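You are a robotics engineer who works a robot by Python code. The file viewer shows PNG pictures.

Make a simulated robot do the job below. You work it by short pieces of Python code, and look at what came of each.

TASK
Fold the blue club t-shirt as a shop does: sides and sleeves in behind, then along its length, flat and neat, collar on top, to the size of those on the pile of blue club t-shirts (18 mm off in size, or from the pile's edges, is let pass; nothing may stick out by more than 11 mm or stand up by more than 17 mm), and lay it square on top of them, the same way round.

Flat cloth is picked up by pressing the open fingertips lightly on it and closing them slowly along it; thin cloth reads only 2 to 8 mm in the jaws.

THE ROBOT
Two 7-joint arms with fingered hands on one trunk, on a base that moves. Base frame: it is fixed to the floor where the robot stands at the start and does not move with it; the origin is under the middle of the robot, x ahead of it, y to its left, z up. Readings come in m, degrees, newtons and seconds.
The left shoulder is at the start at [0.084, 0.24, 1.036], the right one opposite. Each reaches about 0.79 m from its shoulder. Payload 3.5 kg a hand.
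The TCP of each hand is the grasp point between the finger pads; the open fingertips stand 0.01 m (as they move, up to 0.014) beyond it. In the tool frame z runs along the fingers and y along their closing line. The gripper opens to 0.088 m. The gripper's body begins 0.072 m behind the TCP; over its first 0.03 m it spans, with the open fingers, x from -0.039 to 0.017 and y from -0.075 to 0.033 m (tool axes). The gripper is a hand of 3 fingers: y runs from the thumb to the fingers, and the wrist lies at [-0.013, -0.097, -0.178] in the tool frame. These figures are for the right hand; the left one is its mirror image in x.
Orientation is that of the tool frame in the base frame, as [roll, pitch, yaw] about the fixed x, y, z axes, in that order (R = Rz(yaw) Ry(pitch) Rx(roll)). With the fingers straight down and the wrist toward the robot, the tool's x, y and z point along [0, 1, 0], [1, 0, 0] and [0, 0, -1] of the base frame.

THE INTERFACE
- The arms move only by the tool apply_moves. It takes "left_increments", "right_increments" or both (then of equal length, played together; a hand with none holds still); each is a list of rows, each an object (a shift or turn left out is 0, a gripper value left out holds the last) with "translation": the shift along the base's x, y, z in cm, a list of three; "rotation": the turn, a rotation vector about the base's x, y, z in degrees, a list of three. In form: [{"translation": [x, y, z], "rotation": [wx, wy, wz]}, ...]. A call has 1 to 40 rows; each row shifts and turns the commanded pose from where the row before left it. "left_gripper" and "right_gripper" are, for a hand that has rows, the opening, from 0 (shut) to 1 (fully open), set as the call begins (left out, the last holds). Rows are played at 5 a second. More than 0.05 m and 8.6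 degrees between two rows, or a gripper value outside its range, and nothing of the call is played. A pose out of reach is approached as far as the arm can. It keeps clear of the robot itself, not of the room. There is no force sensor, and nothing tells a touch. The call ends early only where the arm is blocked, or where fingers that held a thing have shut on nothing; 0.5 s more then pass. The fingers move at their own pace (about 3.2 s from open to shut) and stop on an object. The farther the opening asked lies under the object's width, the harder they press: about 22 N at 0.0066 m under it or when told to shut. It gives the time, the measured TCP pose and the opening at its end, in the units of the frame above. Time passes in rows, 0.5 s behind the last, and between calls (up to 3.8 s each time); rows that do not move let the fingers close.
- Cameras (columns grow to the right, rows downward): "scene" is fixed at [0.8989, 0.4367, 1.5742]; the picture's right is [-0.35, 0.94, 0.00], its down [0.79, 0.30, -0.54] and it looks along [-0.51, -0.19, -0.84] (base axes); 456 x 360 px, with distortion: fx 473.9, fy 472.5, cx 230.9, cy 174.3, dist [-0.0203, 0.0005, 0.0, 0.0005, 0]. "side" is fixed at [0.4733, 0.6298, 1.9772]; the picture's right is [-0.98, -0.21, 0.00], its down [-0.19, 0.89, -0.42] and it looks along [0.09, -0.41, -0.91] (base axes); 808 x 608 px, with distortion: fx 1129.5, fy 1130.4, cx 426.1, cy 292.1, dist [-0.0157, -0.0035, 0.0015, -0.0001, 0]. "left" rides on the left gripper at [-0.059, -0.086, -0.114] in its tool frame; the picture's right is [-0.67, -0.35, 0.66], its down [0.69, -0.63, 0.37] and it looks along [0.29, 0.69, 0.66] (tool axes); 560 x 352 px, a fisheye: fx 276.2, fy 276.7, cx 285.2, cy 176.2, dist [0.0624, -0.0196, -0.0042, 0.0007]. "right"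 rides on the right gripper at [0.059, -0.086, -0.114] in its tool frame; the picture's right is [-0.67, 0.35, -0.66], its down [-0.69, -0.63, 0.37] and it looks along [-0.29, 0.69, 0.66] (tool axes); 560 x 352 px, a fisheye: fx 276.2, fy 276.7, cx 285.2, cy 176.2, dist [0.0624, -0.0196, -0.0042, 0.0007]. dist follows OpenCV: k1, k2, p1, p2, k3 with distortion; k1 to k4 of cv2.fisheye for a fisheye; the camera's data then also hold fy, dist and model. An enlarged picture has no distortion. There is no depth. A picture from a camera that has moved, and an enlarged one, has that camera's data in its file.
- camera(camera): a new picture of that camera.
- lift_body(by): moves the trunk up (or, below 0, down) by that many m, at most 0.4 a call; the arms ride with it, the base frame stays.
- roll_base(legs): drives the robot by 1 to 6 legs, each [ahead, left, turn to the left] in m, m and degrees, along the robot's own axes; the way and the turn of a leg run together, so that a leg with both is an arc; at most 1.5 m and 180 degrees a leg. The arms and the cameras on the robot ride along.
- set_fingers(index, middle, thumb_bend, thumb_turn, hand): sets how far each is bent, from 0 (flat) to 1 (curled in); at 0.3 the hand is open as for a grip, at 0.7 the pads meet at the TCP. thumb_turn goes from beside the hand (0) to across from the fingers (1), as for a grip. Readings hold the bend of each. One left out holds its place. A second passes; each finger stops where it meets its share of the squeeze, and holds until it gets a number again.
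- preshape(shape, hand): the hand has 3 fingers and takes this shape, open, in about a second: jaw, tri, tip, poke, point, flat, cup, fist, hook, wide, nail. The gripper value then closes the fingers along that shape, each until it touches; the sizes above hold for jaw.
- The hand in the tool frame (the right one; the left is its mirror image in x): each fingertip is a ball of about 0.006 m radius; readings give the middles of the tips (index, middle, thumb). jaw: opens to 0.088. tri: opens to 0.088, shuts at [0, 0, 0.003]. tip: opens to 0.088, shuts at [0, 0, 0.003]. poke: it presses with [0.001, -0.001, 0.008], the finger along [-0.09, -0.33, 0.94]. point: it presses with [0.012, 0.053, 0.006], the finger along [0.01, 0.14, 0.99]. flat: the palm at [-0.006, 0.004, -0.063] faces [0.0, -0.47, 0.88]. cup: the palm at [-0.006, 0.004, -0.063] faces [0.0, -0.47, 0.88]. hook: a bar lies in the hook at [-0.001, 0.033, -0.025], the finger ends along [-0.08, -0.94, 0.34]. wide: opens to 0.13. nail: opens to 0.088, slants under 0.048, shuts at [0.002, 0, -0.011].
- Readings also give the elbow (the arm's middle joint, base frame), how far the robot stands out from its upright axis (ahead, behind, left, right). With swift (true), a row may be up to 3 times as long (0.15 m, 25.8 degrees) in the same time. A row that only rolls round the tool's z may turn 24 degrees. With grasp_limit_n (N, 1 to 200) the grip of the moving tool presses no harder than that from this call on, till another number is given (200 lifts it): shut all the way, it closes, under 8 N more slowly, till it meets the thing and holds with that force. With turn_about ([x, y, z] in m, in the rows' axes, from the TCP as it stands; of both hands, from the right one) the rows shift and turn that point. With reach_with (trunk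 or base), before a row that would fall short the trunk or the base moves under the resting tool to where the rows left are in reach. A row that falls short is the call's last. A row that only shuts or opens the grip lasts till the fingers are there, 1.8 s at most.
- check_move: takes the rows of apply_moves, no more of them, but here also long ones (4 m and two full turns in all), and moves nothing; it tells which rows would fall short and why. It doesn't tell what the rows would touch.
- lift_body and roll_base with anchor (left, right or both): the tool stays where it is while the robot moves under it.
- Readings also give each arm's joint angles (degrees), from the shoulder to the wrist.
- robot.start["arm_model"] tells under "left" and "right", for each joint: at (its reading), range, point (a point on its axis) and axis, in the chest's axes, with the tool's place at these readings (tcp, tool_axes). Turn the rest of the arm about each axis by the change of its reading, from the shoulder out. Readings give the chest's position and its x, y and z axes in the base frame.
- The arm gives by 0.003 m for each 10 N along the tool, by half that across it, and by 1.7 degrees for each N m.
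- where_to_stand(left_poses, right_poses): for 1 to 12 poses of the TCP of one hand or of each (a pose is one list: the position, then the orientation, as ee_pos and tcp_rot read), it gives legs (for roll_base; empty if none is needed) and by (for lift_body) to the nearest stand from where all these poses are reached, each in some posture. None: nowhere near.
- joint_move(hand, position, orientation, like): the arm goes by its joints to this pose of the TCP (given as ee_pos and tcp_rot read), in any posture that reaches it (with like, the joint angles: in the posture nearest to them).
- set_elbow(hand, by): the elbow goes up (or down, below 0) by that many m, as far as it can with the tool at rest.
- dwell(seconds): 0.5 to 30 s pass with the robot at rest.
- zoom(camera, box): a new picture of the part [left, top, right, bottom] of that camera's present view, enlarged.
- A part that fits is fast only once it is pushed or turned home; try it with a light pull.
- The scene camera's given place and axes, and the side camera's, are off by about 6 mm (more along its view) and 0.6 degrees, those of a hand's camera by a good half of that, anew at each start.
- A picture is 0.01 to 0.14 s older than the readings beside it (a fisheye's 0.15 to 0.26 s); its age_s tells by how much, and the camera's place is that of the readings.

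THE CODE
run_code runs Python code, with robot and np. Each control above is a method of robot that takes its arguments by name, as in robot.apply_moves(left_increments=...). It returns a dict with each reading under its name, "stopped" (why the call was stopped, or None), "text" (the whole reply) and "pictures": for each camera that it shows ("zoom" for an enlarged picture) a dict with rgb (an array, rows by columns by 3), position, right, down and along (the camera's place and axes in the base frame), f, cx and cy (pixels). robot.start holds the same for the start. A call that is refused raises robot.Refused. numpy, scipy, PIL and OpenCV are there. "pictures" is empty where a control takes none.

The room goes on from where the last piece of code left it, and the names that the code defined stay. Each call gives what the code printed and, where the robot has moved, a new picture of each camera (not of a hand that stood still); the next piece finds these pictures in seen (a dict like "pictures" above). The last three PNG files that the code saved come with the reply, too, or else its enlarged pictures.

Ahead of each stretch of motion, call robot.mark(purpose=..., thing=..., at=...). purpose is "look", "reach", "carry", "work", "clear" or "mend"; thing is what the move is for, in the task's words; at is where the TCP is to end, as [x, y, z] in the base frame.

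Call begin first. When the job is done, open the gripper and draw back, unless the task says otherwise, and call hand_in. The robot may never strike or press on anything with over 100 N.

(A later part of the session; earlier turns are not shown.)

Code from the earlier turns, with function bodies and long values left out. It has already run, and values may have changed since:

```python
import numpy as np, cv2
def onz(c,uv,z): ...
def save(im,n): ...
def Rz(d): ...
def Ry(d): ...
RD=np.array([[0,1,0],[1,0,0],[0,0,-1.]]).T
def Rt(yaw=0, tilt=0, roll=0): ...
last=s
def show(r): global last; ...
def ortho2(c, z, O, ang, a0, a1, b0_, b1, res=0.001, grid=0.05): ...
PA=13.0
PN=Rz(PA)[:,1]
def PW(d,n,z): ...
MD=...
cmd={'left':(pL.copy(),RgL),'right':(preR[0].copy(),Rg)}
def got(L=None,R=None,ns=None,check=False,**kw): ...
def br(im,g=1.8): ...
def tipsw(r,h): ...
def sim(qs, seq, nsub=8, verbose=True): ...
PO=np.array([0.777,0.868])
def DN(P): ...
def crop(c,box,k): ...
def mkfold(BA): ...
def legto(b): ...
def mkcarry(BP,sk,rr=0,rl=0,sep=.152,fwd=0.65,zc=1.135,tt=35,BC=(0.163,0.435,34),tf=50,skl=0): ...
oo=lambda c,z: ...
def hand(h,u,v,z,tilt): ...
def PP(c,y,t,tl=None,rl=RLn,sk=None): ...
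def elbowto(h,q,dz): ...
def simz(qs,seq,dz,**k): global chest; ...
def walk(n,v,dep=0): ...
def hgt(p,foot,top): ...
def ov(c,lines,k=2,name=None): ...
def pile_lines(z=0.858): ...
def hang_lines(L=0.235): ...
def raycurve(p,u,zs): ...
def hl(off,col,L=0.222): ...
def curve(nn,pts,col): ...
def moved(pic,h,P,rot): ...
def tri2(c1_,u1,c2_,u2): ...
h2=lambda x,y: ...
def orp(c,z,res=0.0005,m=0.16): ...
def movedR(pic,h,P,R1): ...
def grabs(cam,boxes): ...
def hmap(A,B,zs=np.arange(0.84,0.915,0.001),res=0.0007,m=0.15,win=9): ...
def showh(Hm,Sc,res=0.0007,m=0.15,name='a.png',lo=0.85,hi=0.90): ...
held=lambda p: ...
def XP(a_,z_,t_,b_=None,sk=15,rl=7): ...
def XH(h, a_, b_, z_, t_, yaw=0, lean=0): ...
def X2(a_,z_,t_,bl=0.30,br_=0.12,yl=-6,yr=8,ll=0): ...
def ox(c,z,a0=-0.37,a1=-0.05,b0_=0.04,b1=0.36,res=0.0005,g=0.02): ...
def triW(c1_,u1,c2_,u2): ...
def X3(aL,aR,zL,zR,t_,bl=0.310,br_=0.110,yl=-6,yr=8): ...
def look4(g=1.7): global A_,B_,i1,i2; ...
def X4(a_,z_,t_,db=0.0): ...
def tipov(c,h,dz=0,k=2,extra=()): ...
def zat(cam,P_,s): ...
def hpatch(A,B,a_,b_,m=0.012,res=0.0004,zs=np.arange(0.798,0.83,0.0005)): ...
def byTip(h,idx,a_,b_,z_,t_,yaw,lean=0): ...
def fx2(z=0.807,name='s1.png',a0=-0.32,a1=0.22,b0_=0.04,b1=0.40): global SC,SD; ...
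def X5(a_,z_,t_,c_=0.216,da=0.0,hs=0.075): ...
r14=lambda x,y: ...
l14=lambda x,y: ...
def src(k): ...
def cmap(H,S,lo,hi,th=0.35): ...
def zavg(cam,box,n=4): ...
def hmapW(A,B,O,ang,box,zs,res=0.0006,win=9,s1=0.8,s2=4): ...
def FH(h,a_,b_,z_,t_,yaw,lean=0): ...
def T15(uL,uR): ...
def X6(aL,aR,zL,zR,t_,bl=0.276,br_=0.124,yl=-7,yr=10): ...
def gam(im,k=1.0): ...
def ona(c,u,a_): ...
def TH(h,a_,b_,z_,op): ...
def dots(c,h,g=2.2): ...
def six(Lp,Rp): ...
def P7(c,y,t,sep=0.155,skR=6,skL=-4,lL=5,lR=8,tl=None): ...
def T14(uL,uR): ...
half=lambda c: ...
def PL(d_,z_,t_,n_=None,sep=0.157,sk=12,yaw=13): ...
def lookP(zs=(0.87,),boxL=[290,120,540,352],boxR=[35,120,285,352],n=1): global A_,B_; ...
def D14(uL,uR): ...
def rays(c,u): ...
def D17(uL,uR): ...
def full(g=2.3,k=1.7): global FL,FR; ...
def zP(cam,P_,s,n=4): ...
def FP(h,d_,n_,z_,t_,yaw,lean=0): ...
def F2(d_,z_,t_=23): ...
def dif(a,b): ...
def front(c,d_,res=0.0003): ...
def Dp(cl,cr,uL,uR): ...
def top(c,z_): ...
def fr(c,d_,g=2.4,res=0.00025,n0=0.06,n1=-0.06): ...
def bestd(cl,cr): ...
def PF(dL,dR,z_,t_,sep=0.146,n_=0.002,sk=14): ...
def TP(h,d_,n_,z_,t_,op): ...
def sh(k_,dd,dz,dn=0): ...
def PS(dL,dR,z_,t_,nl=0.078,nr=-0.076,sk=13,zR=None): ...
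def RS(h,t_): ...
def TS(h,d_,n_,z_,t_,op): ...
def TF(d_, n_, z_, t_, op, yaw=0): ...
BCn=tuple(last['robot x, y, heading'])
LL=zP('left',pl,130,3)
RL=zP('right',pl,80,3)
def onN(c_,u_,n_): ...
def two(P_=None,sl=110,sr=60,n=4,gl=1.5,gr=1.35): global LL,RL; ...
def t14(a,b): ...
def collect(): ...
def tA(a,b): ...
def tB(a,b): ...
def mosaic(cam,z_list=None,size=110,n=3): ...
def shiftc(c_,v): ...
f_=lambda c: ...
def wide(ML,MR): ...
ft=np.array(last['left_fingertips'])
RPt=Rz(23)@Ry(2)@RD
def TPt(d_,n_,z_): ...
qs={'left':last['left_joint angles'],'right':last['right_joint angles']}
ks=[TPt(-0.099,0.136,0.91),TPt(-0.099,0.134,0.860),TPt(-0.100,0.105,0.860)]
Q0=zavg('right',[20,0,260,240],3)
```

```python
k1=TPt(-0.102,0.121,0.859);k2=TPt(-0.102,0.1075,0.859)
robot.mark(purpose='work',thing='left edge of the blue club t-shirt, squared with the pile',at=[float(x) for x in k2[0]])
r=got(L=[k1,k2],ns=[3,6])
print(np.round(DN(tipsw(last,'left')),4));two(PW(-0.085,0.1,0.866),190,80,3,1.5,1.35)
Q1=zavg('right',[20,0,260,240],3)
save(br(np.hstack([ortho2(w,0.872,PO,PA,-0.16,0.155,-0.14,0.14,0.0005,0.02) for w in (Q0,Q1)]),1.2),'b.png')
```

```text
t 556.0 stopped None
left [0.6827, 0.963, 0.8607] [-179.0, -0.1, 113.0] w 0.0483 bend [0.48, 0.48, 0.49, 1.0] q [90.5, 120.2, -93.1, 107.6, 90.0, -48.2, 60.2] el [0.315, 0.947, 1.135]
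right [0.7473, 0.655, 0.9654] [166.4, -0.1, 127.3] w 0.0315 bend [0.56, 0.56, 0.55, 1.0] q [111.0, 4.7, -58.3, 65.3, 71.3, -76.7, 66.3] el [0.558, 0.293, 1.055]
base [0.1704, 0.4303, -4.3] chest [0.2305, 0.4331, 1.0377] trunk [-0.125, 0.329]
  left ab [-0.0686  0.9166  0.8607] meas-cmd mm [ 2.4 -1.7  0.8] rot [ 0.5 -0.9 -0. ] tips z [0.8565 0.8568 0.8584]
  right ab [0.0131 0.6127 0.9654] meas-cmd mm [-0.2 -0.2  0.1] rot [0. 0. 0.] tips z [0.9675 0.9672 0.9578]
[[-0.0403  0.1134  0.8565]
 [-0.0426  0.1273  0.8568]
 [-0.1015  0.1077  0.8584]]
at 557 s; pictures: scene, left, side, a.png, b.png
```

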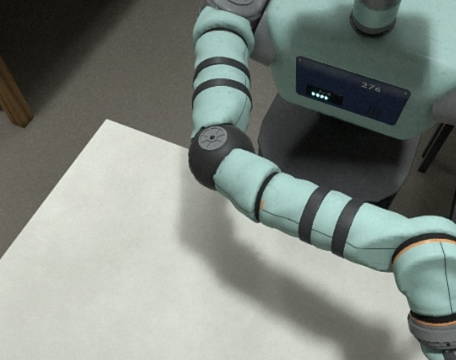

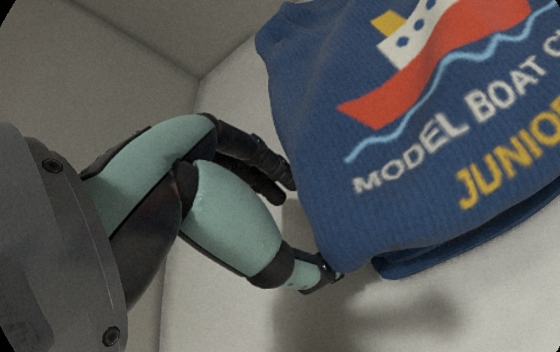

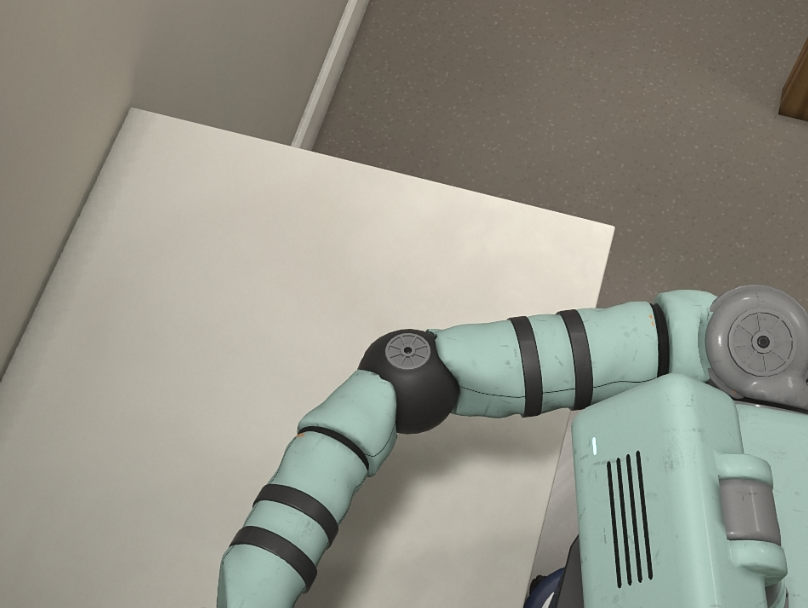

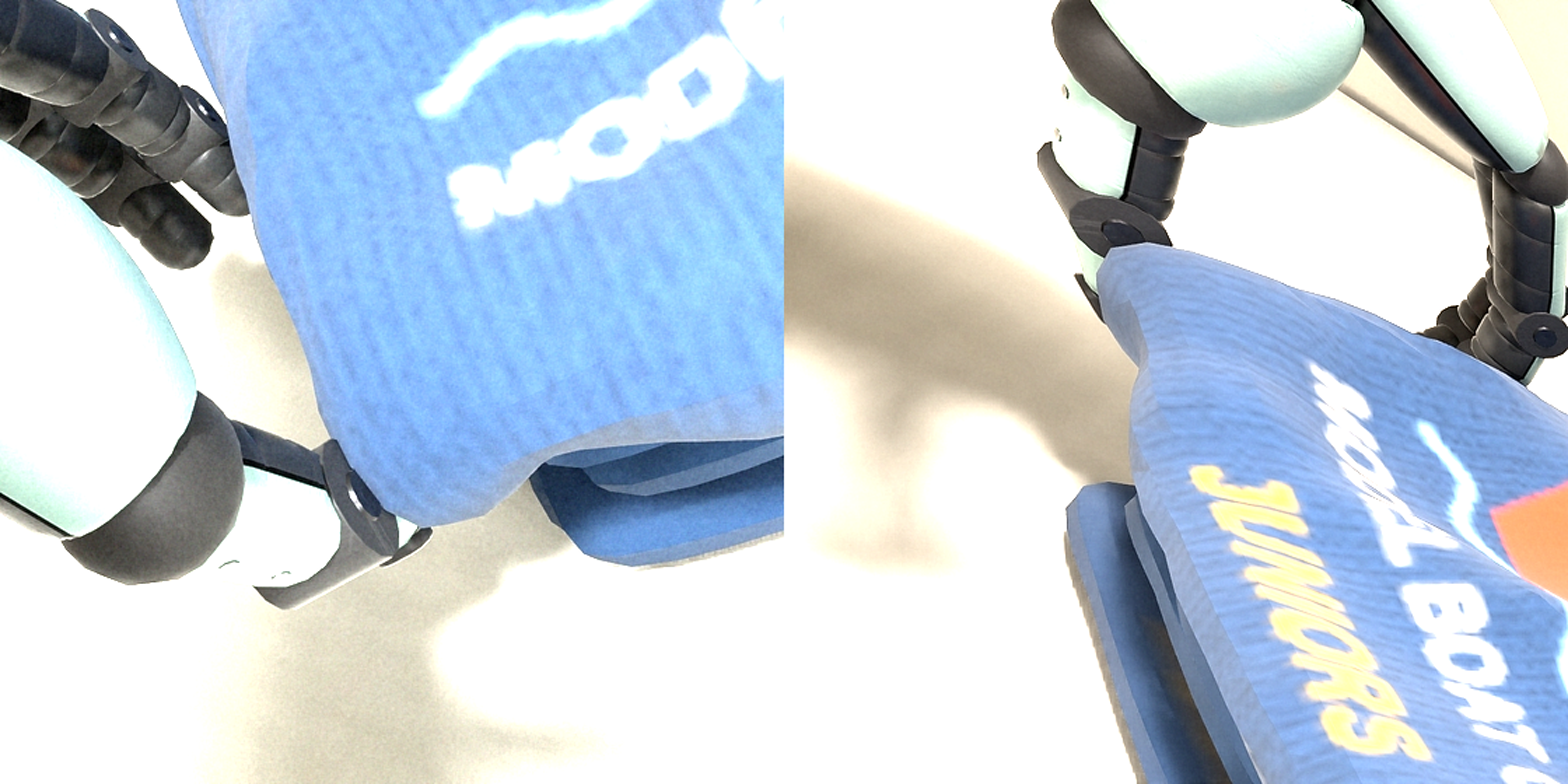

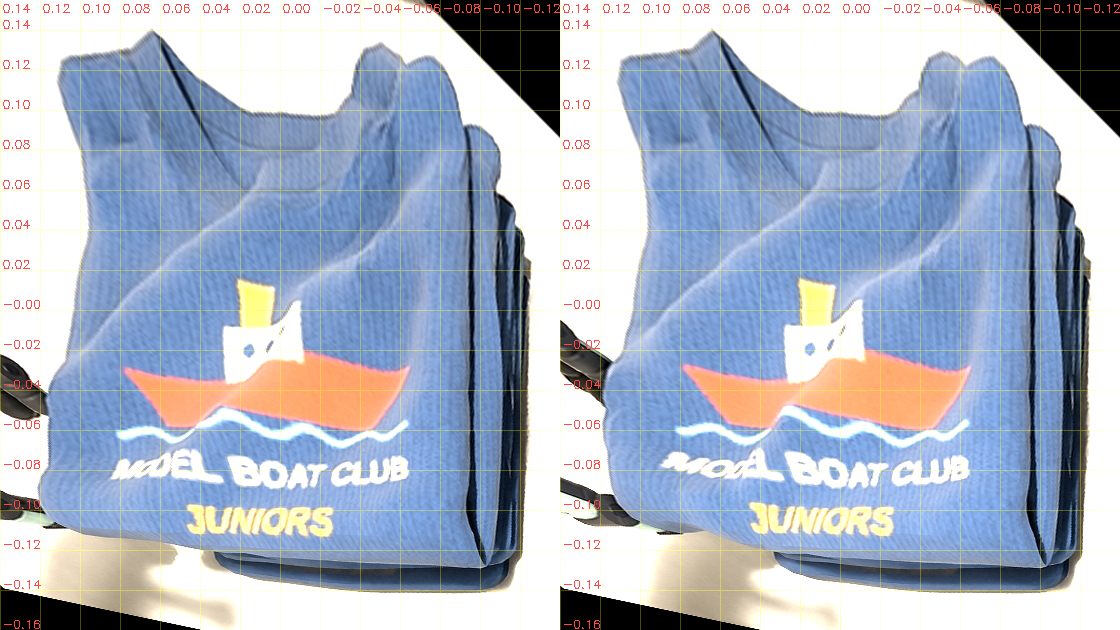

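```python
qs={'left':last['left_joint angles'],'right':last['right_joint angles']}
print(MD['left']['rg'].tolist())
b1=TPt(-0.102,0.128,0.861);b2=TPt(-0.10,0.128,0.93)
for yw in (-55,-70,-90):
    u_=Rz(yw)@np.array([1.,0,0])   # pile axes: direction in which the fingers back out
    P0_=np.array([-0.098,-0.082])
    f2=lambda s,z,t=-22: TF(P0_[0]+s*u_[0],P0_[1]+s*u_[1],z,t,0.03,yw)
    ks=[b1,b2,TF(-0.09,0.0,0.96,-10,0.03,yw/2),f2(0.028,0.90),f2(0.022,0.868),f2(0,0.867),TF(-0.098,-0.095,0.875,-18,0.03,yw)]
    print(yw);rep=sim(qs,[('now',cmd['left'],cmd['right'],BCn,0)]+[(str(i),k,cmd['right'],BCn,0) for i,k in enumerate(ks)])
    got(L=ks,ns=[3,4,9,9,4,4,4],check=True)
```

```text
[[-66.0, 170.0], [-23.0, 147.0], [-147.0, 147.0], [2.0, 144.0], [-164.0, 164.0], [-164.0, 164.0], [-172.0, 172.0]]
-55
now       gap 195 l [90, 119, -94, 106, 92, -47, 58] e0 m28 el[0.32, 0.95, 1.14] zmin1.14 | r [110, 4, -59, 63, 71, -75, 65] e0 m27 el[0.56, 0.3, 1.06] zmin1.06
0         gap 197 l [90, 120, -95, 103, 95, -45, 52] e0 m27 el[0.32, 0.95, 1.14] zmin1.14 | r [110, 4, -59, 63, 71, -75, 65] e0 m27 el[0.56, 0.3, 1.06] zmin1.06
1         gap 212 l [95, 122, -87, 101, 106, -60, 49] e0 m25 el[0.3, 0.94, 1.14] zmin1.14 | r [110, 4, -59, 63, 71, -75, 65] e0 m27 el[0.56, 0.3, 1.06] zmin1.06
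2         gap 127 l [102, 114, -81, 106, 128, -76, 26] e0 m25 el[0.34, 0.94, 1.14] zmin1.14 | r [110, 4, -59, 63, 71, -75, 65] e0 m27 el[0.56, 0.3, 1.06] zmin1.06
3         gap 28 l [101, 92, -82, 100, 131, -84, 16] e0 m33 el[0.45, 0.91, 1.12] zmin1.12 | r [110, 4, -59, 63, 71, -75, 65] e0 m27 el[0.56, 0.3, 1.06] zmin1.06
4         gap 29 l [97, 93, -83, 102, 127, -78, 13] e0 m33 el[0.45, 0.91, 1.11] zmin1.11 | r [110, 4, -59, 63, 71, -75, 65] e0 m27 el[0.56, 0.3, 1.06] zmin1.06
5         gap 35 l [96, 97, -83, 104, 128, -77, 12] e0 m36 el[0.43, 0.92, 1.12] zmin1.11 | r [110, 4, -59, 63, 71, -75, 65] e0 m27 el[0.56, 0.3, 1.06] zmin1.06
6         gap 48 l [96, 98, -82, 107, 127, -73, 11] e0 m36 el[0.43, 0.93, 1.12] zmin1.12 | r [110, 4, -59, 63, 71, -75, 65] e0 m27 el[0.56, 0.3, 1.06] zmin1.06
every row is in reach
left fingertips at the last pose, as now bent (base frame): [[0.716, 0.732, 0.868], [0.726, 0.743, 0.869], [0.677, 0.775, 0.888]]
-70
now       gap 195 l [90, 119, -94, 106, 92, -47, 58] e0 m28 el[0.32, 0.95, 1.14] zmin1.14 | r [110, 4, -59, 63, 71, -75, 65] e0 m27 el[0.56, 0.3, 1.06] zmin1.06
0         gap 197 l [90, 120, -95, 103, 95, -45, 52] e0 m27 el[0.32, 0.95, 1.14] zmin1.14 | r [110, 4, -59, 63, 71, -75, 65] e0 m27 el[0.56, 0.3, 1.06] zmin1.06
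1         gap 212 l [95, 122, -87, 101, 106, -60, 49] e0 m25 el[0.3, 0.94, 1.14] zmin1.14 | r [110, 4, -59, 63, 71, -75, 65] e0 m27 el[0.56, 0.3, 1.06] zmin1.06
2         gap 134 l [103, 114, -82, 103, 133, -77, 16] e0 m25 el[0.35, 0.94, 1.14] zmin1.14 | r [110, 4, -59, 63, 71, -75, 65] e0 m27 el[0.56, 0.3, 1.06] zmin1.06
3         gap 22 l [102, 92, -83, 99, 136, -85, 1] e0 m28 el[0.46, 0.91, 1.12] zmin1.12 | r [110, 4, -59, 63, 71, -75, 65] e0 m27 el[0.56, 0.3, 1.06] zmin1.06
4         gap 23 l [98, 92, -84, 101, 132, -80, -2] e0 m29 el[0.46, 0.91, 1.11] zmin1.11 | r [110, 4, -59, 63, 71, -75, 65] e0 m27 el[0.56, 0.3, 1.06] zmin1.06
5         gap 31 l [97, 95, -84, 102, 133, -79, -5] e0 m31 el[0.44, 0.92, 1.12] zmin1.11 | r [110, 4, -59, 63, 71, -75, 65] e0 m27 el[0.56, 0.3, 1.06] zmin1.06
6         gap 46 l [97, 96, -83, 103, 134, -76, -6] e0 m30 el[0.44, 0.92, 1.12] zmin1.12 | r [110, 4, -59, 63, 71, -75, 65] e0 m27 el[0.56, 0.3, 1.06] zmin1.06
every row is in reach
left fingertips at the last pose, as now bent (base frame): [[0.711, 0.73, 0.868], [0.723, 0.737, 0.869], [0.684, 0.781, 0.888]]
-90
now       gap 195 l [90, 119, -94, 106, 92, -47, 58] e0 m28 el[0.32, 0.95, 1.14] zmin1.14 | r [110, 4, -59, 63, 71, -75, 65] e0 m27 el[0.56, 0.3, 1.06] zmin1.06
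0         gap 197 l [90, 120, -95, 103, 95, -45, 52] e0 m27 el[0.32, 0.95, 1.14] zmin1.14 | r [110, 4, -59, 63, 71, -75, 65] e0 m27 el[0.56, 0.3, 1.06] zmin1.06
1         gap 212 l [95, 122, -87, 101, 106, -60, 49] e0 m25 el[0.3, 0.94, 1.14] zmin1.14 | r [110, 4, -59, 63, 71, -75, 65] e0 m27 el[0.56, 0.3, 1.06] zmin1.06
2         gap 134 l [104, 113, -83, 100, 139, -79, 3] e0 m25 el[0.35, 0.94, 1.14] zmin1.14 | r [110, 4, -59, 63, 71, -75, 65] e0 m27 el[0.56, 0.3, 1.06] zmin1.06
3         gap 18 l [103, 91, -84, 99, 142, -89, -18] e0 m22 el[0.46, 0.91, 1.12] zmin1.12 | r [110, 4, -59, 63, 71, -75, 65] e0 m27 el[0.56, 0.3, 1.06] zmin1.06
4         gap 20 l [99, 91, -85, 100, 138, -84, -22] e0 m23 el[0.46, 0.91, 1.11] zmin1.11 | r [110, 4, -59, 63, 71, -75, 65] e0 m27 el[0.56, 0.3, 1.06] zmin1.06
5         gap 26 l [98, 94, -85, 99, 139, -84, -25] e0 m25 el[0.45, 0.92, 1.12] zmin1.11 | r [110, 4, -59, 63, 71, -75, 65] e0 m27 el[0.56, 0.3, 1.06] zmin1.06
6         gap 44 l [98, 94, -84, 99, 142, -82, -27] e0 m22 el[0.45, 0.92, 1.12] zmin1.12 | r [110, 4, -59, 63, 71, -75, 65] e0 m27 el[0.56, 0.3, 1.06] zmin1.06
every row is in reach
left fingertips at the last pose, as now bent (base frame): [[0.703, 0.729, 0.868], [0.717, 0.732, 0.869], [0.695, 0.787, 0.888]]
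at 557 s; pictures: scene, side
```

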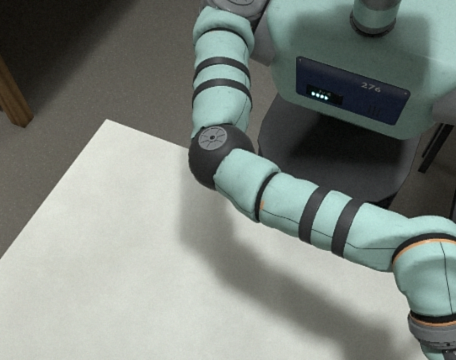

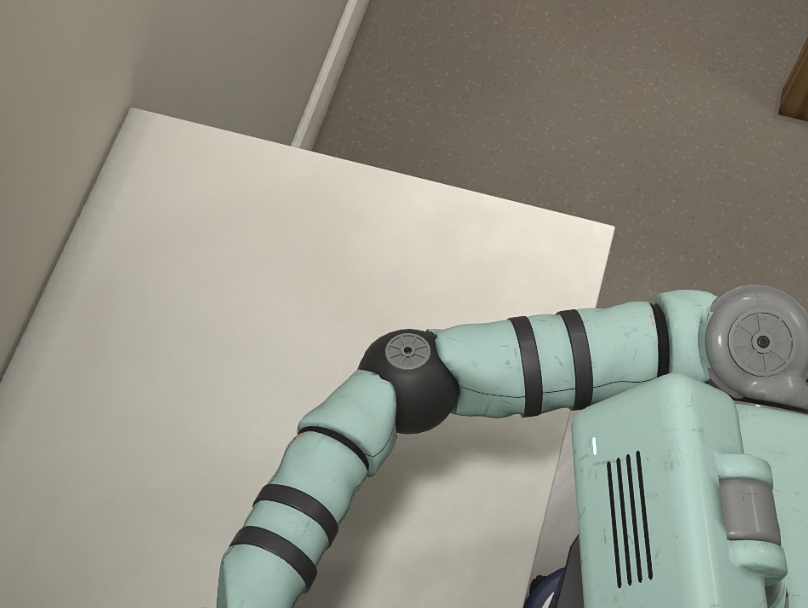

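```python
yw=-75;u_=Rz(yw)@np.array([1.,0,0]);P0_=np.array([-0.098,-0.082])
f2=lambda s,z,t=-22: TF(P0_[0]+s*u_[0],P0_[1]+s*u_[1],z,t,0.03,yw)
vR2=(np.array([0.745,0.585,0.95]),Rt(40,16));vRm=((vR2[0]+cmd['right'][0])/2,Rt(39,15))
ks=[b1,b2,TF(-0.09,0.0,0.955,-10,0.03,yw/2),f2(0.022,0.925)];kr=[cmd['right'],vRm,vR2,vR2]
rep=sim(qs,[('now',cmd['left'],cmd['right'],BCn,0)]+[(str(i),k,q,BCn,0) for i,(k,q) in enumerate(zip(ks+[f2(0.022,0.868)],kr+[vR2]))])
got(L=ks,R=kr,ns=[3,4,9,9],check=True)
```

```text
now       gap 195 l [90, 119, -94, 106, 92, -47, 58] e0 m28 el[0.32, 0.95, 1.14] zmin1.14 | r [110, 4, -59, 63, 71, -75, 65] e0 m27 el[0.56, 0.3, 1.06] zmin1.06
0         gap 197 l [90, 120, -95, 103, 95, -45, 52] e0 m27 el[0.32, 0.95, 1.14] zmin1.14 | r [110, 4, -59, 63, 71, -75, 65] e0 m27 el[0.56, 0.3, 1.06] zmin1.06
1         gap 218 l [95, 122, -87, 101, 106, -60, 49] e0 m25 el[0.3, 0.94, 1.14] zmin1.14 | r [106, 11, -59, 75, 69, -76, 67] e0 m28 el[0.57, 0.25, 1.04] zmin1.04
2         gap 203 l [103, 114, -83, 103, 134, -76, 12] e0 m25 el[0.35, 0.94, 1.14] zmin1.14 | r [102, 18, -59, 84, 69, -76, 67] e0 m35 el[0.57, 0.21, 1.03] zmin1.03
3         gap 93 l [104, 93, -82, 98, 141, -91, -3] e0 m23 el[0.45, 0.91, 1.13] zmin1.13 | r [102, 18, -59, 84, 69, -76, 67] e0 m41 el[0.57, 0.21, 1.03] zmin1.03
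4         gap 93 l [98, 92, -84, 100, 134, -81, -7] e0 m24 el[0.46, 0.91, 1.11] zmin1.11 | r [102, 18, -59, 84, 69, -76, 67] e0 m41 el[0.57, 0.21, 1.03] zmin1.03
every row is in reach
left fingertips at the last pose, as now bent (base frame): [[0.716, 0.723, 0.917], [0.729, 0.73, 0.917], [0.694, 0.775, 0.94]]
right fingertips at the last pose, as now bent (base frame): [[0.758, 0.602, 0.953], [0.767, 0.59, 0.952], [0.729, 0.57, 0.941]]
at 557 s; pictures: scene, side
```

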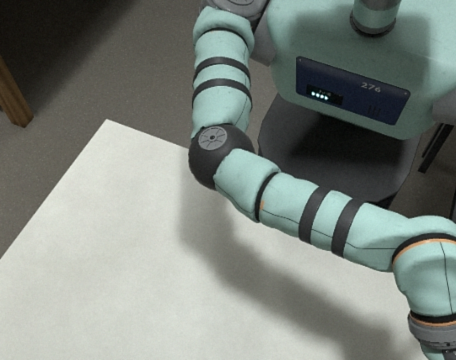

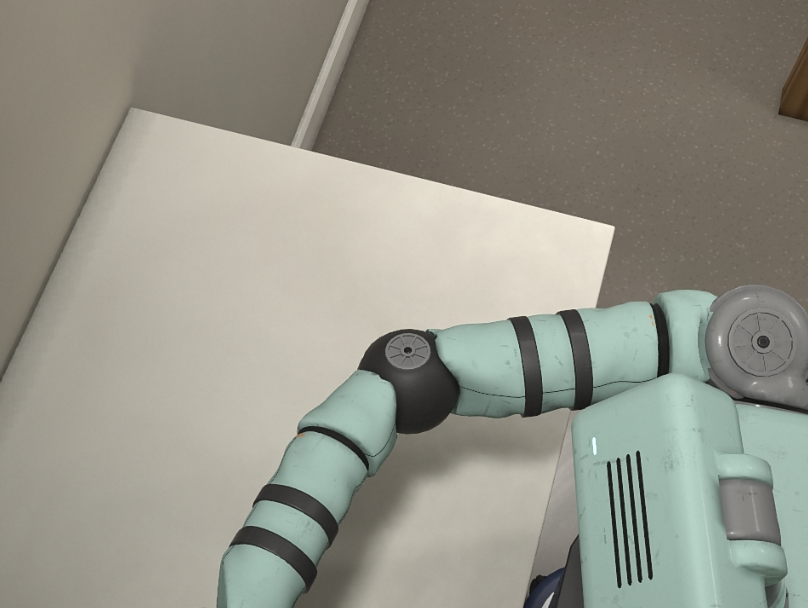

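```python
RC0=zP('right',PW(-0.098,-0.088,0.866),90,4)
robot.mark(purpose='mend',thing='right side of the blue club t-shirt near the fold',at=[float(x) for x in ks[-1][0]])
r=got(L=ks,R=kr,ns=[3,4,9,9])
print(np.round(DN(tipsw(last,'left')),4));two(PW(-0.098,-0.088,0.866),130,70,4,1.5,1.35)
save(cv2.resize(br(RC0['rgb'],1.35),None,fx=1.4,fy=1.4,interpolation=cv2.INTER_CUBIC),'b.png')
```

```text
t 562.6 stopped None
left [0.7086, 0.749, 0.9315] [-158.9, 0.9, 28.8] w 0.0483 bend [0.48, 0.48, 0.49, 1.0] q [110.2, 93.5, -87.5, 99.2, 141.4, -89.4, -3.2] el [0.449, 0.91, 1.134]
right [0.7446, 0.5832, 0.949] [164.0, 0.3, 130.0] w 0.0315 bend [0.56, 0.56, 0.55, 1.0] q [101.7, 18.4, -58.0, 86.0, 69.1, -77.3, 67.4] el [0.573, 0.21, 1.026]
base [0.1704, 0.4303, -4.3] chest [0.2312, 0.4323, 1.0376] trunk [-0.125, 0.329]
  left ab [-0.0308  0.7044  0.9315] meas-cmd mm [ 2.7 -1.7  1. ] rot [-0.8 -0.5  0.4] tips z [0.9174 0.9174 0.9402]
  right ab [0.0144 0.5408 0.949 ] meas-cmd mm [-0.4 -1.8 -1. ] rot [-0.2 -0.2 -0. ] tips z [0.952  0.9518 0.9405]
[[-0.0918 -0.1276  0.9174]
 [-0.0782 -0.124   0.9174]
 [-0.1021 -0.0714  0.9402]]
at 563 s; pictures: scene, right, left, side, a.png, b.png
```

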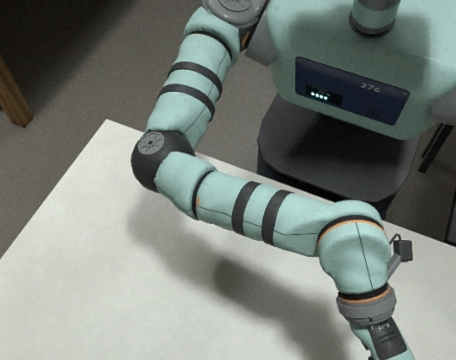

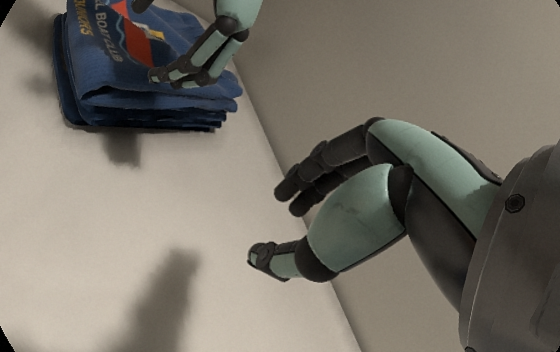

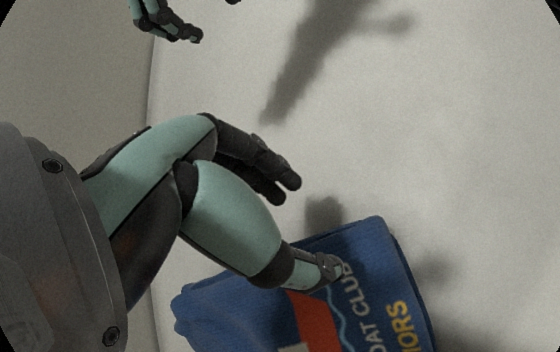

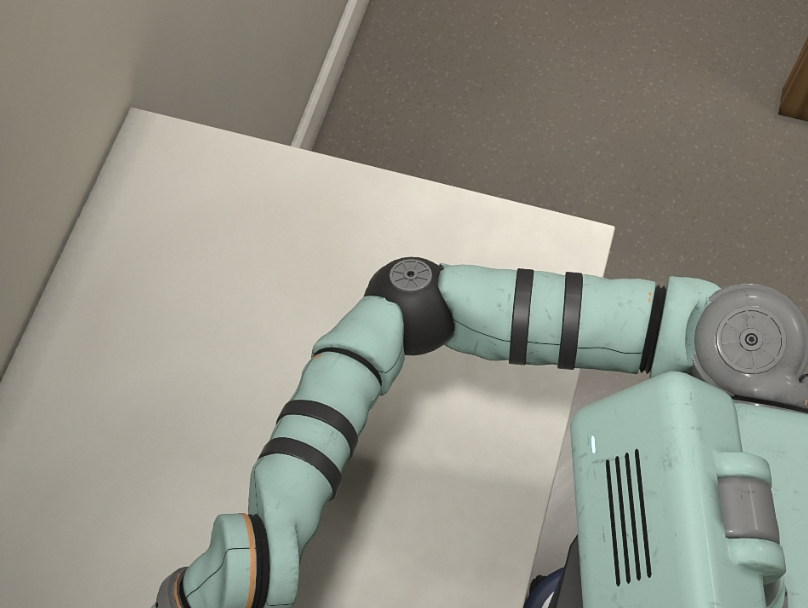

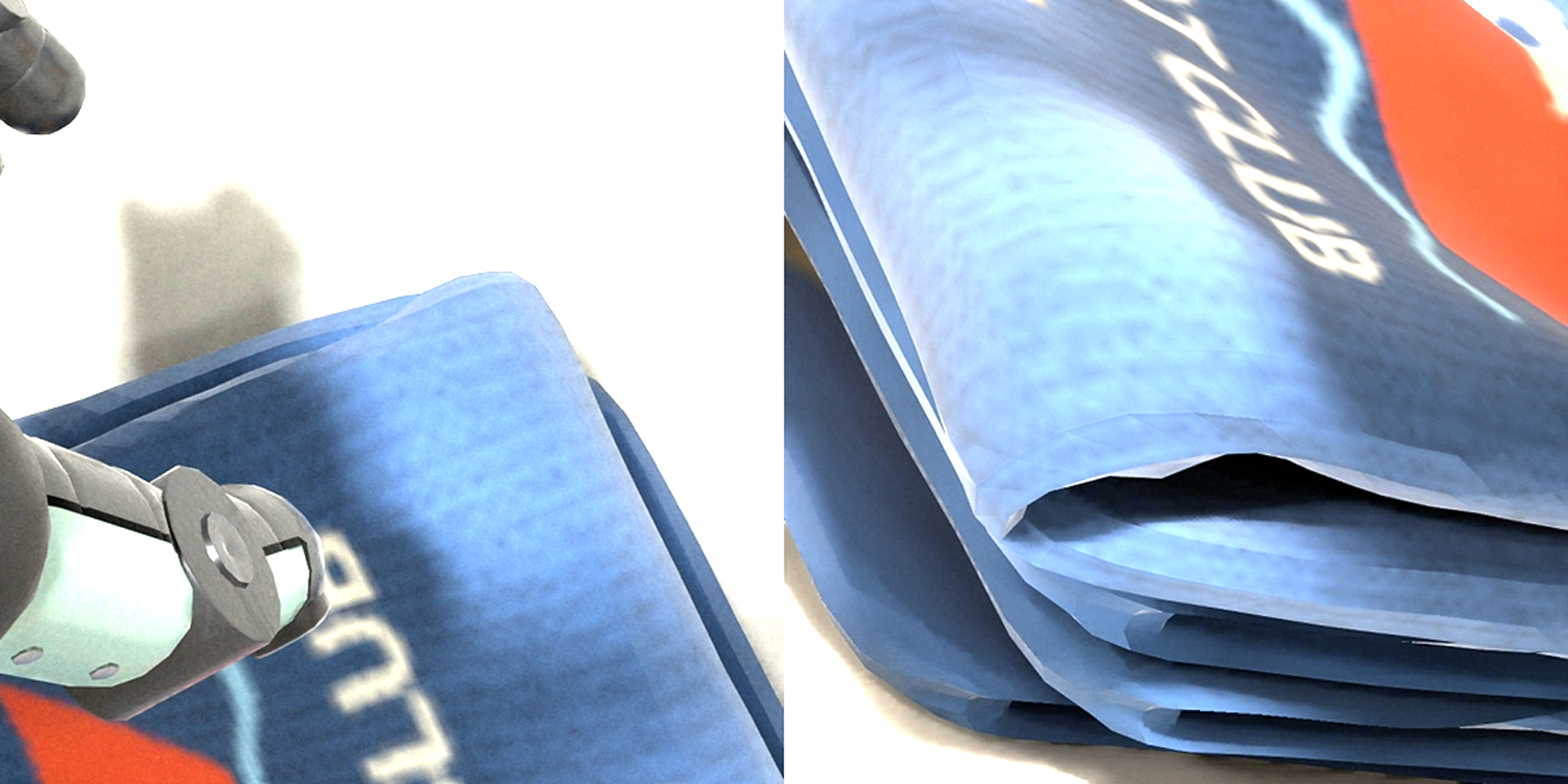

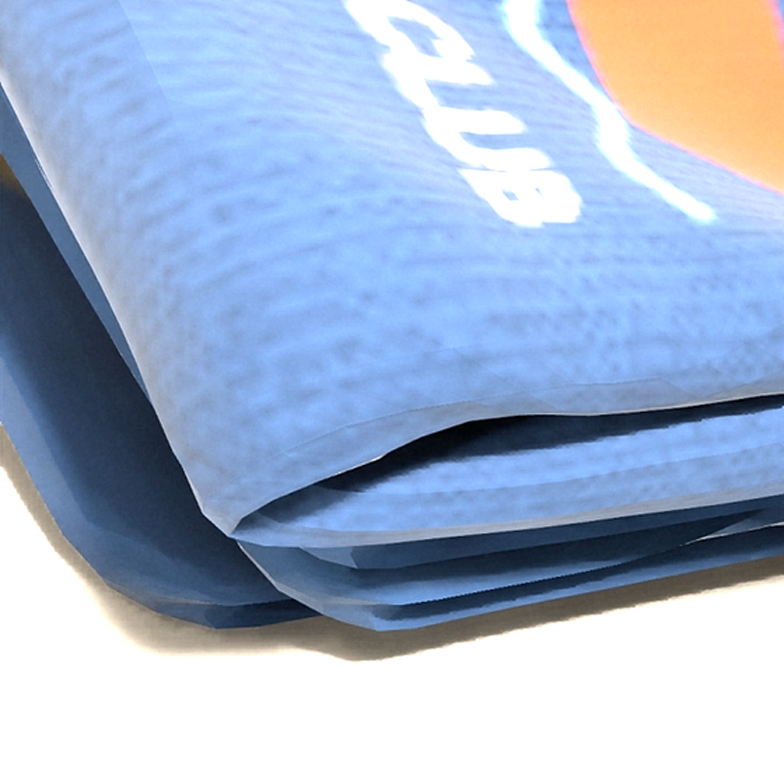

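```python
def tR(a,b): return tri2(RC0,(a[0]/1.4,a[1]/1.4),RL,((b[0]-784)/1.4,b[1]/1.4))
print('kink',tR((233,537),(1005,537)),t14((512,273),(1005,537)))
print('arch',tR((482,420),(1256,453)),tR((440,430),(1205,459)),tR((552,414),(1300,463)))
edge=[(470,275),(440,287),(415,297),(385,320),(350,338),(325,350),(290,359),(250,372),(200,390),(150,412),(100,435),(72,448)]
for b in [(1100,478),(1200,459),(1256,453),(1300,463),(1380,490),(1480,515),(1560,530)]:
    print(b,min([(float(t14(a,b)[1]),a,t14(a,b)[0].tolist()) for a in edge]))
low=[(412,294),(370,303),(320,316),(270,331),(220,347),(160,368),(100,390),(20,418)]
for b in [(1100,575),(1200,602),(1300,615),(1400,628),(1540,640)]:
    print('low',b,min([(float(t14(a,b)[1]),a,t14(a,b)[0].tolist()) for a in low]))
print('pile corners',tR((375,630),(1145,745)),tR((350,568),(1135,650)),tR((215,628),(965,728)))
```

```text
kink (array([-0.1165, -0.0907,  0.8461]), np.float64(0.8)) (array([-0.1178, -0.0924,  0.8479]), np.float64(1.5))
arch (array([-0.0952, -0.0891,  0.8645]), np.float64(0.7)) (array([-0.0985, -0.0876,  0.8606]), np.float64(1.3)) (array([-0.0887, -0.0895,  0.8647]), np.float64(3.8))
(1100, 478) (0.8, (440, 287), [-0.1113, -0.0932, 0.8601])
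(1200, 459) (0.5, (385, 320), [-0.103, -0.092, 0.8646])
(1256, 453) (0.9, (350, 338), [-0.0979, -0.0916, 0.8668])
(1300, 463) (1.8, (325, 350), [-0.0935, -0.0917, 0.8666])
(1380, 490) (0.2, (250, 372), [-0.0828, -0.0927, 0.8655])
(1480, 515) (3.4, (150, 412), [-0.0675, -0.0927, 0.8642])
(1560, 530) (1.2, (100, 435), [-0.0576, -0.093, 0.8643])
low (1100, 575) (3.9, (412, 294), [-0.1057, -0.0945, 0.8454])
low (1200, 602) (0.4, (370, 303), [-0.0976, -0.0965, 0.845])
low (1300, 615) (2.3, (320, 316), [-0.0889, -0.0981, 0.8467])
low (1400, 628) (1.9, (220, 347), [-0.0745, -0.0991, 0.8472])
low (1540, 640) (4.1, (100, 390), [-0.0548, -0.1, 0.8491])
pile corners (array([-0.0919, -0.0916,  0.8103]), np.float64(1.1)) (array([-0.0976, -0.0887,  0.8264]), np.float64(2.2)) (array([-0.1047, -0.0807,  0.7986]), np.float64(0.0))
at 563 s; pictures: none, as the robot has not moved
```

```python
print(DN(LL['position']))
Q2=zavg('right',[20,0,260,240],3)
P0_=np.array([-0.093,-0.0795])
r=robot.set_fingers(index=0.69,middle=0.69,thumb_bend=0.22,hand='left')
ks=[f2(0.028,0.875),f2(0.024,0.859),f2(0.0,0.858)]
robot.mark(purpose='mend',thing='right side of the blue club t-shirt near the fold',at=[float(x) for x in ks[-1][0]])
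r=got(L=ks,ns=[5,3,7])
print(np.round(DN(tipsw(last,'left')),4));two(PW(-0.095,-0.088,0.866),130,70,4,1.5,1.45)
```

```text
[[-0.1526 -0.0769  1.0675]]
t 567.3 stopped None
left [0.7028, 0.7717, 0.8647] [-159.0, 1.0, 28.3] w 0.0475 bend [0.69, 0.69, 0.24, 1.0] q [100.0, 95.1, -87.8, 101.0, 134.8, -78.3, -11.9] el [0.442, 0.92, 1.116]
right [0.7446, 0.5831, 0.9491] [164.1, 0.3, 130.0] w 0.0315 bend [0.56, 0.56, 0.55, 1.0] q [101.7, 18.4, -58.0, 85.9, 69.1, -77.3, 67.4] el [0.573, 0.21, 1.027]
base [0.1704, 0.4303, -4.3] chest [0.2311, 0.4324, 1.0376] trunk [-0.125, 0.329]
  left ab [-0.0378  0.7267  0.8647] meas-cmd mm [ 2.9 -2.   1.2] rot [-0.9 -0.4 -0.1] tips z [0.8587 0.8584 0.8851]
  right ab [0.0144 0.5407 0.9491] meas-cmd mm [-0.4 -1.9 -0.9] rot [-0.3 -0.1 -0. ] tips z [0.9521 0.9519 0.9406]
[[-0.0974 -0.0835  0.8587]
 [-0.0837 -0.0798  0.8584]
 [-0.1034 -0.0269  0.8851]]
at 567 s; pictures: scene, left, side, a.png
```

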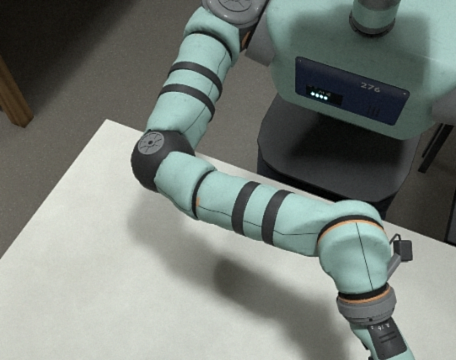

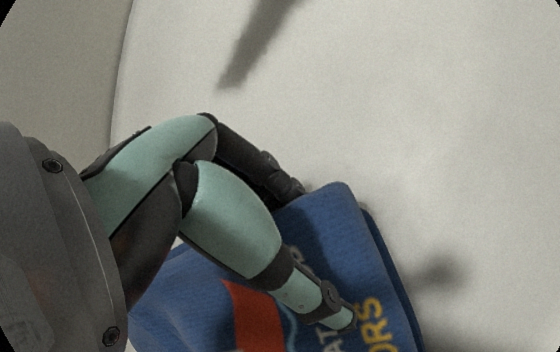

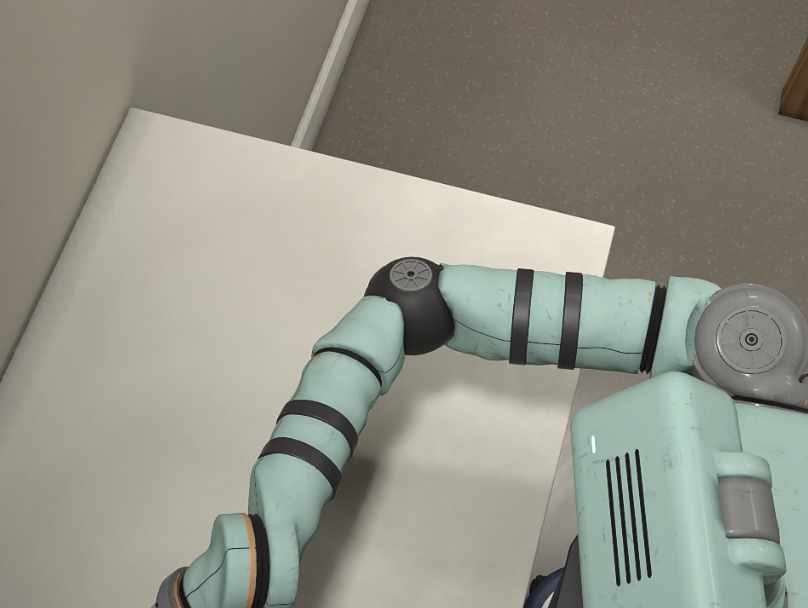

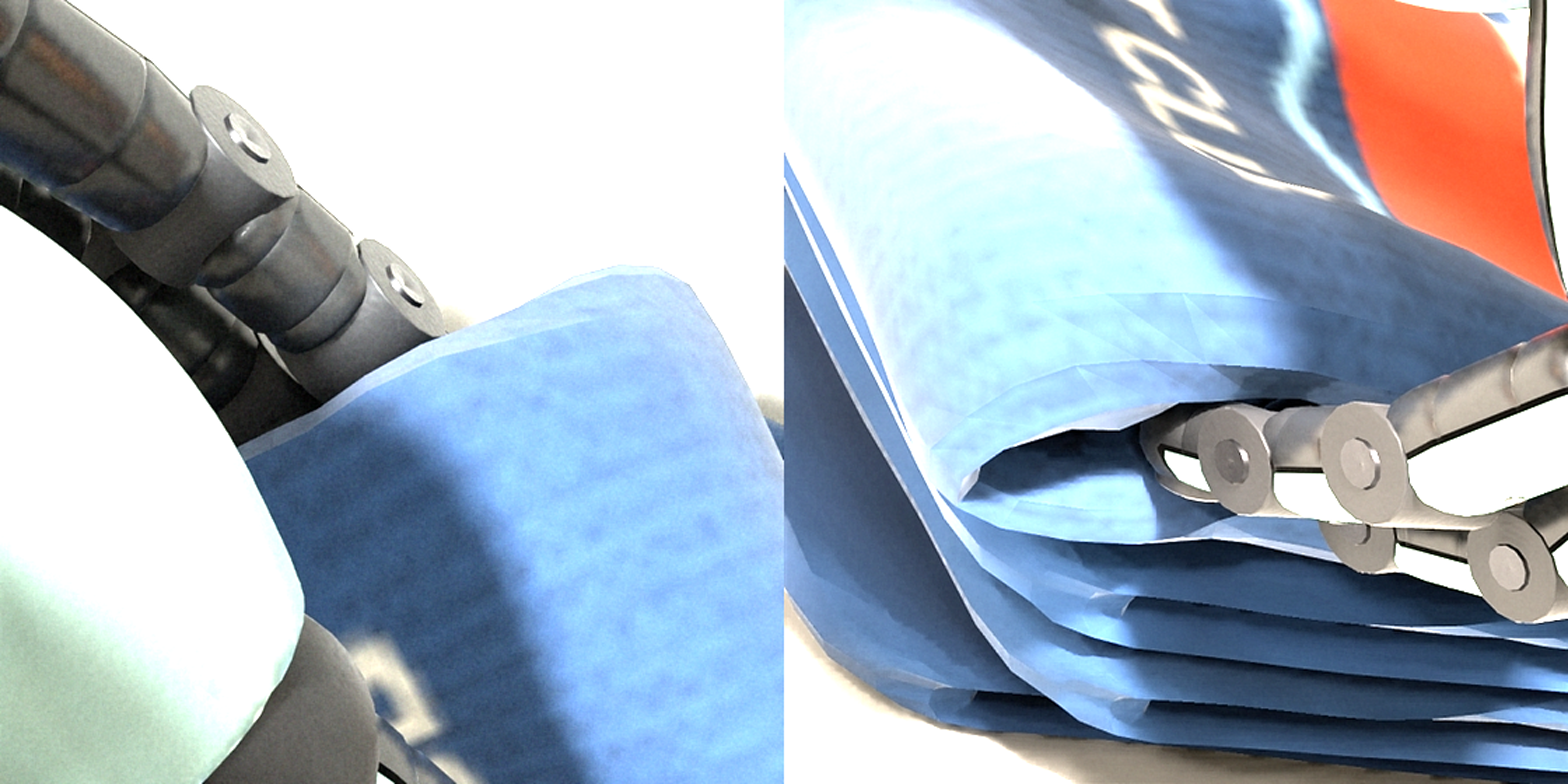

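```python
k1=(cmd['left'][0]+[0,0,0.011],cmd['left'][1])
r=got(L=[k1],ns=[4])
r=robot.set_fingers(index=0.72,middle=0.72,thumb_bend=0.78,hand='left')
k2=(k1[0]-0.005*PN,k1[1])
r=got(L=[k1,k2],ns=[3,4])
print(np.round(DN(tipsw(last,'left')),4));two(PW(-0.095,-0.088,0.87),130,70,4,1.5,1.45)
Q3=zavg('right',[20,0,260,240],3)
save(br(np.hstack([ortho2(w,0.872,PO,PA,-0.16,0.155,-0.14,0.14,0.0005,0.02) for w in (Q2,Q3)]),1.2),'b.png')
```

```text
t 568.5 stopped None
left [0.7027, 0.7721, 0.8755] [-159.0, 1.0, 28.3] w 0.0475 bend [0.69, 0.69, 0.23, 1.0] q [101.0, 95.5, -87.2, 100.8, 136.1, -80.3, -11.1] el [0.44, 0.92, 1.118]
right [0.7446, 0.5831, 0.9492] [164.1, 0.3, 130.0] w 0.0315 bend [0.56, 0.56, 0.55, 1.0] q [101.7, 18.5, -58.0, 86.0, 69.1, -77.3, 67.4] el [0.573, 0.21, 1.027]
base [0.1704, 0.4303, -4.3] chest [0.231, 0.4324, 1.0376] trunk [-0.125, 0.329]
  left ab [-0.0379  0.7271  0.8755] meas-cmd mm [ 2.8 -1.6  1. ] rot [-0.9 -0.4 -0.1] tips z [0.8695 0.8692 0.8959]
  right ab [0.0144 0.5407 0.9492] meas-cmd mm [-0.4 -1.9 -0.8] rot [-0.3 -0.1 -0. ] tips z [0.9522 0.952  0.9407]
t 571.8 stopped None
left [0.7037, 0.7671, 0.8753] [-158.9, 1.0, 28.3] w 0.0 bend [0.7, 0.71, 0.69, 1.0] q [101.2, 94.9, -87.1, 101.0, 135.7, -80.3, -10.2] el [0.443, 0.919, 1.118]
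right [0.7447, 0.5831, 0.9491] [164.1, 0.3, 130.0] w 0.0315 bend [0.56, 0.56, 0.55, 1.0] q [101.7, 18.5, -58.0, 86.0, 69.1, -77.3, 67.4] el [0.573, 0.21, 1.027]
base [0.1704, 0.4303, -4.3] chest [0.2312, 0.4324, 1.0376] trunk [-0.125, 0.329]
  left ab [-0.0367  0.7222  0.8753] meas-cmd mm [ 2.7 -1.7  0.8] rot [-0.8 -0.4 -0.1] tips z [0.8694 0.8724 0.875 ]
  right ab [0.0145 0.5408 0.9491] meas-cmd mm [-0.3 -1.9 -0.9] rot [-0.3 -0.1 -0. ] tips z [0.9521 0.9519 0.9406]
[[-0.0977 -0.089   0.8694]
 [-0.0841 -0.0831  0.8724]
 [-0.0986 -0.0759  0.875 ]]
at 572 s; pictures: scene, left, side, a.png, b.png
```

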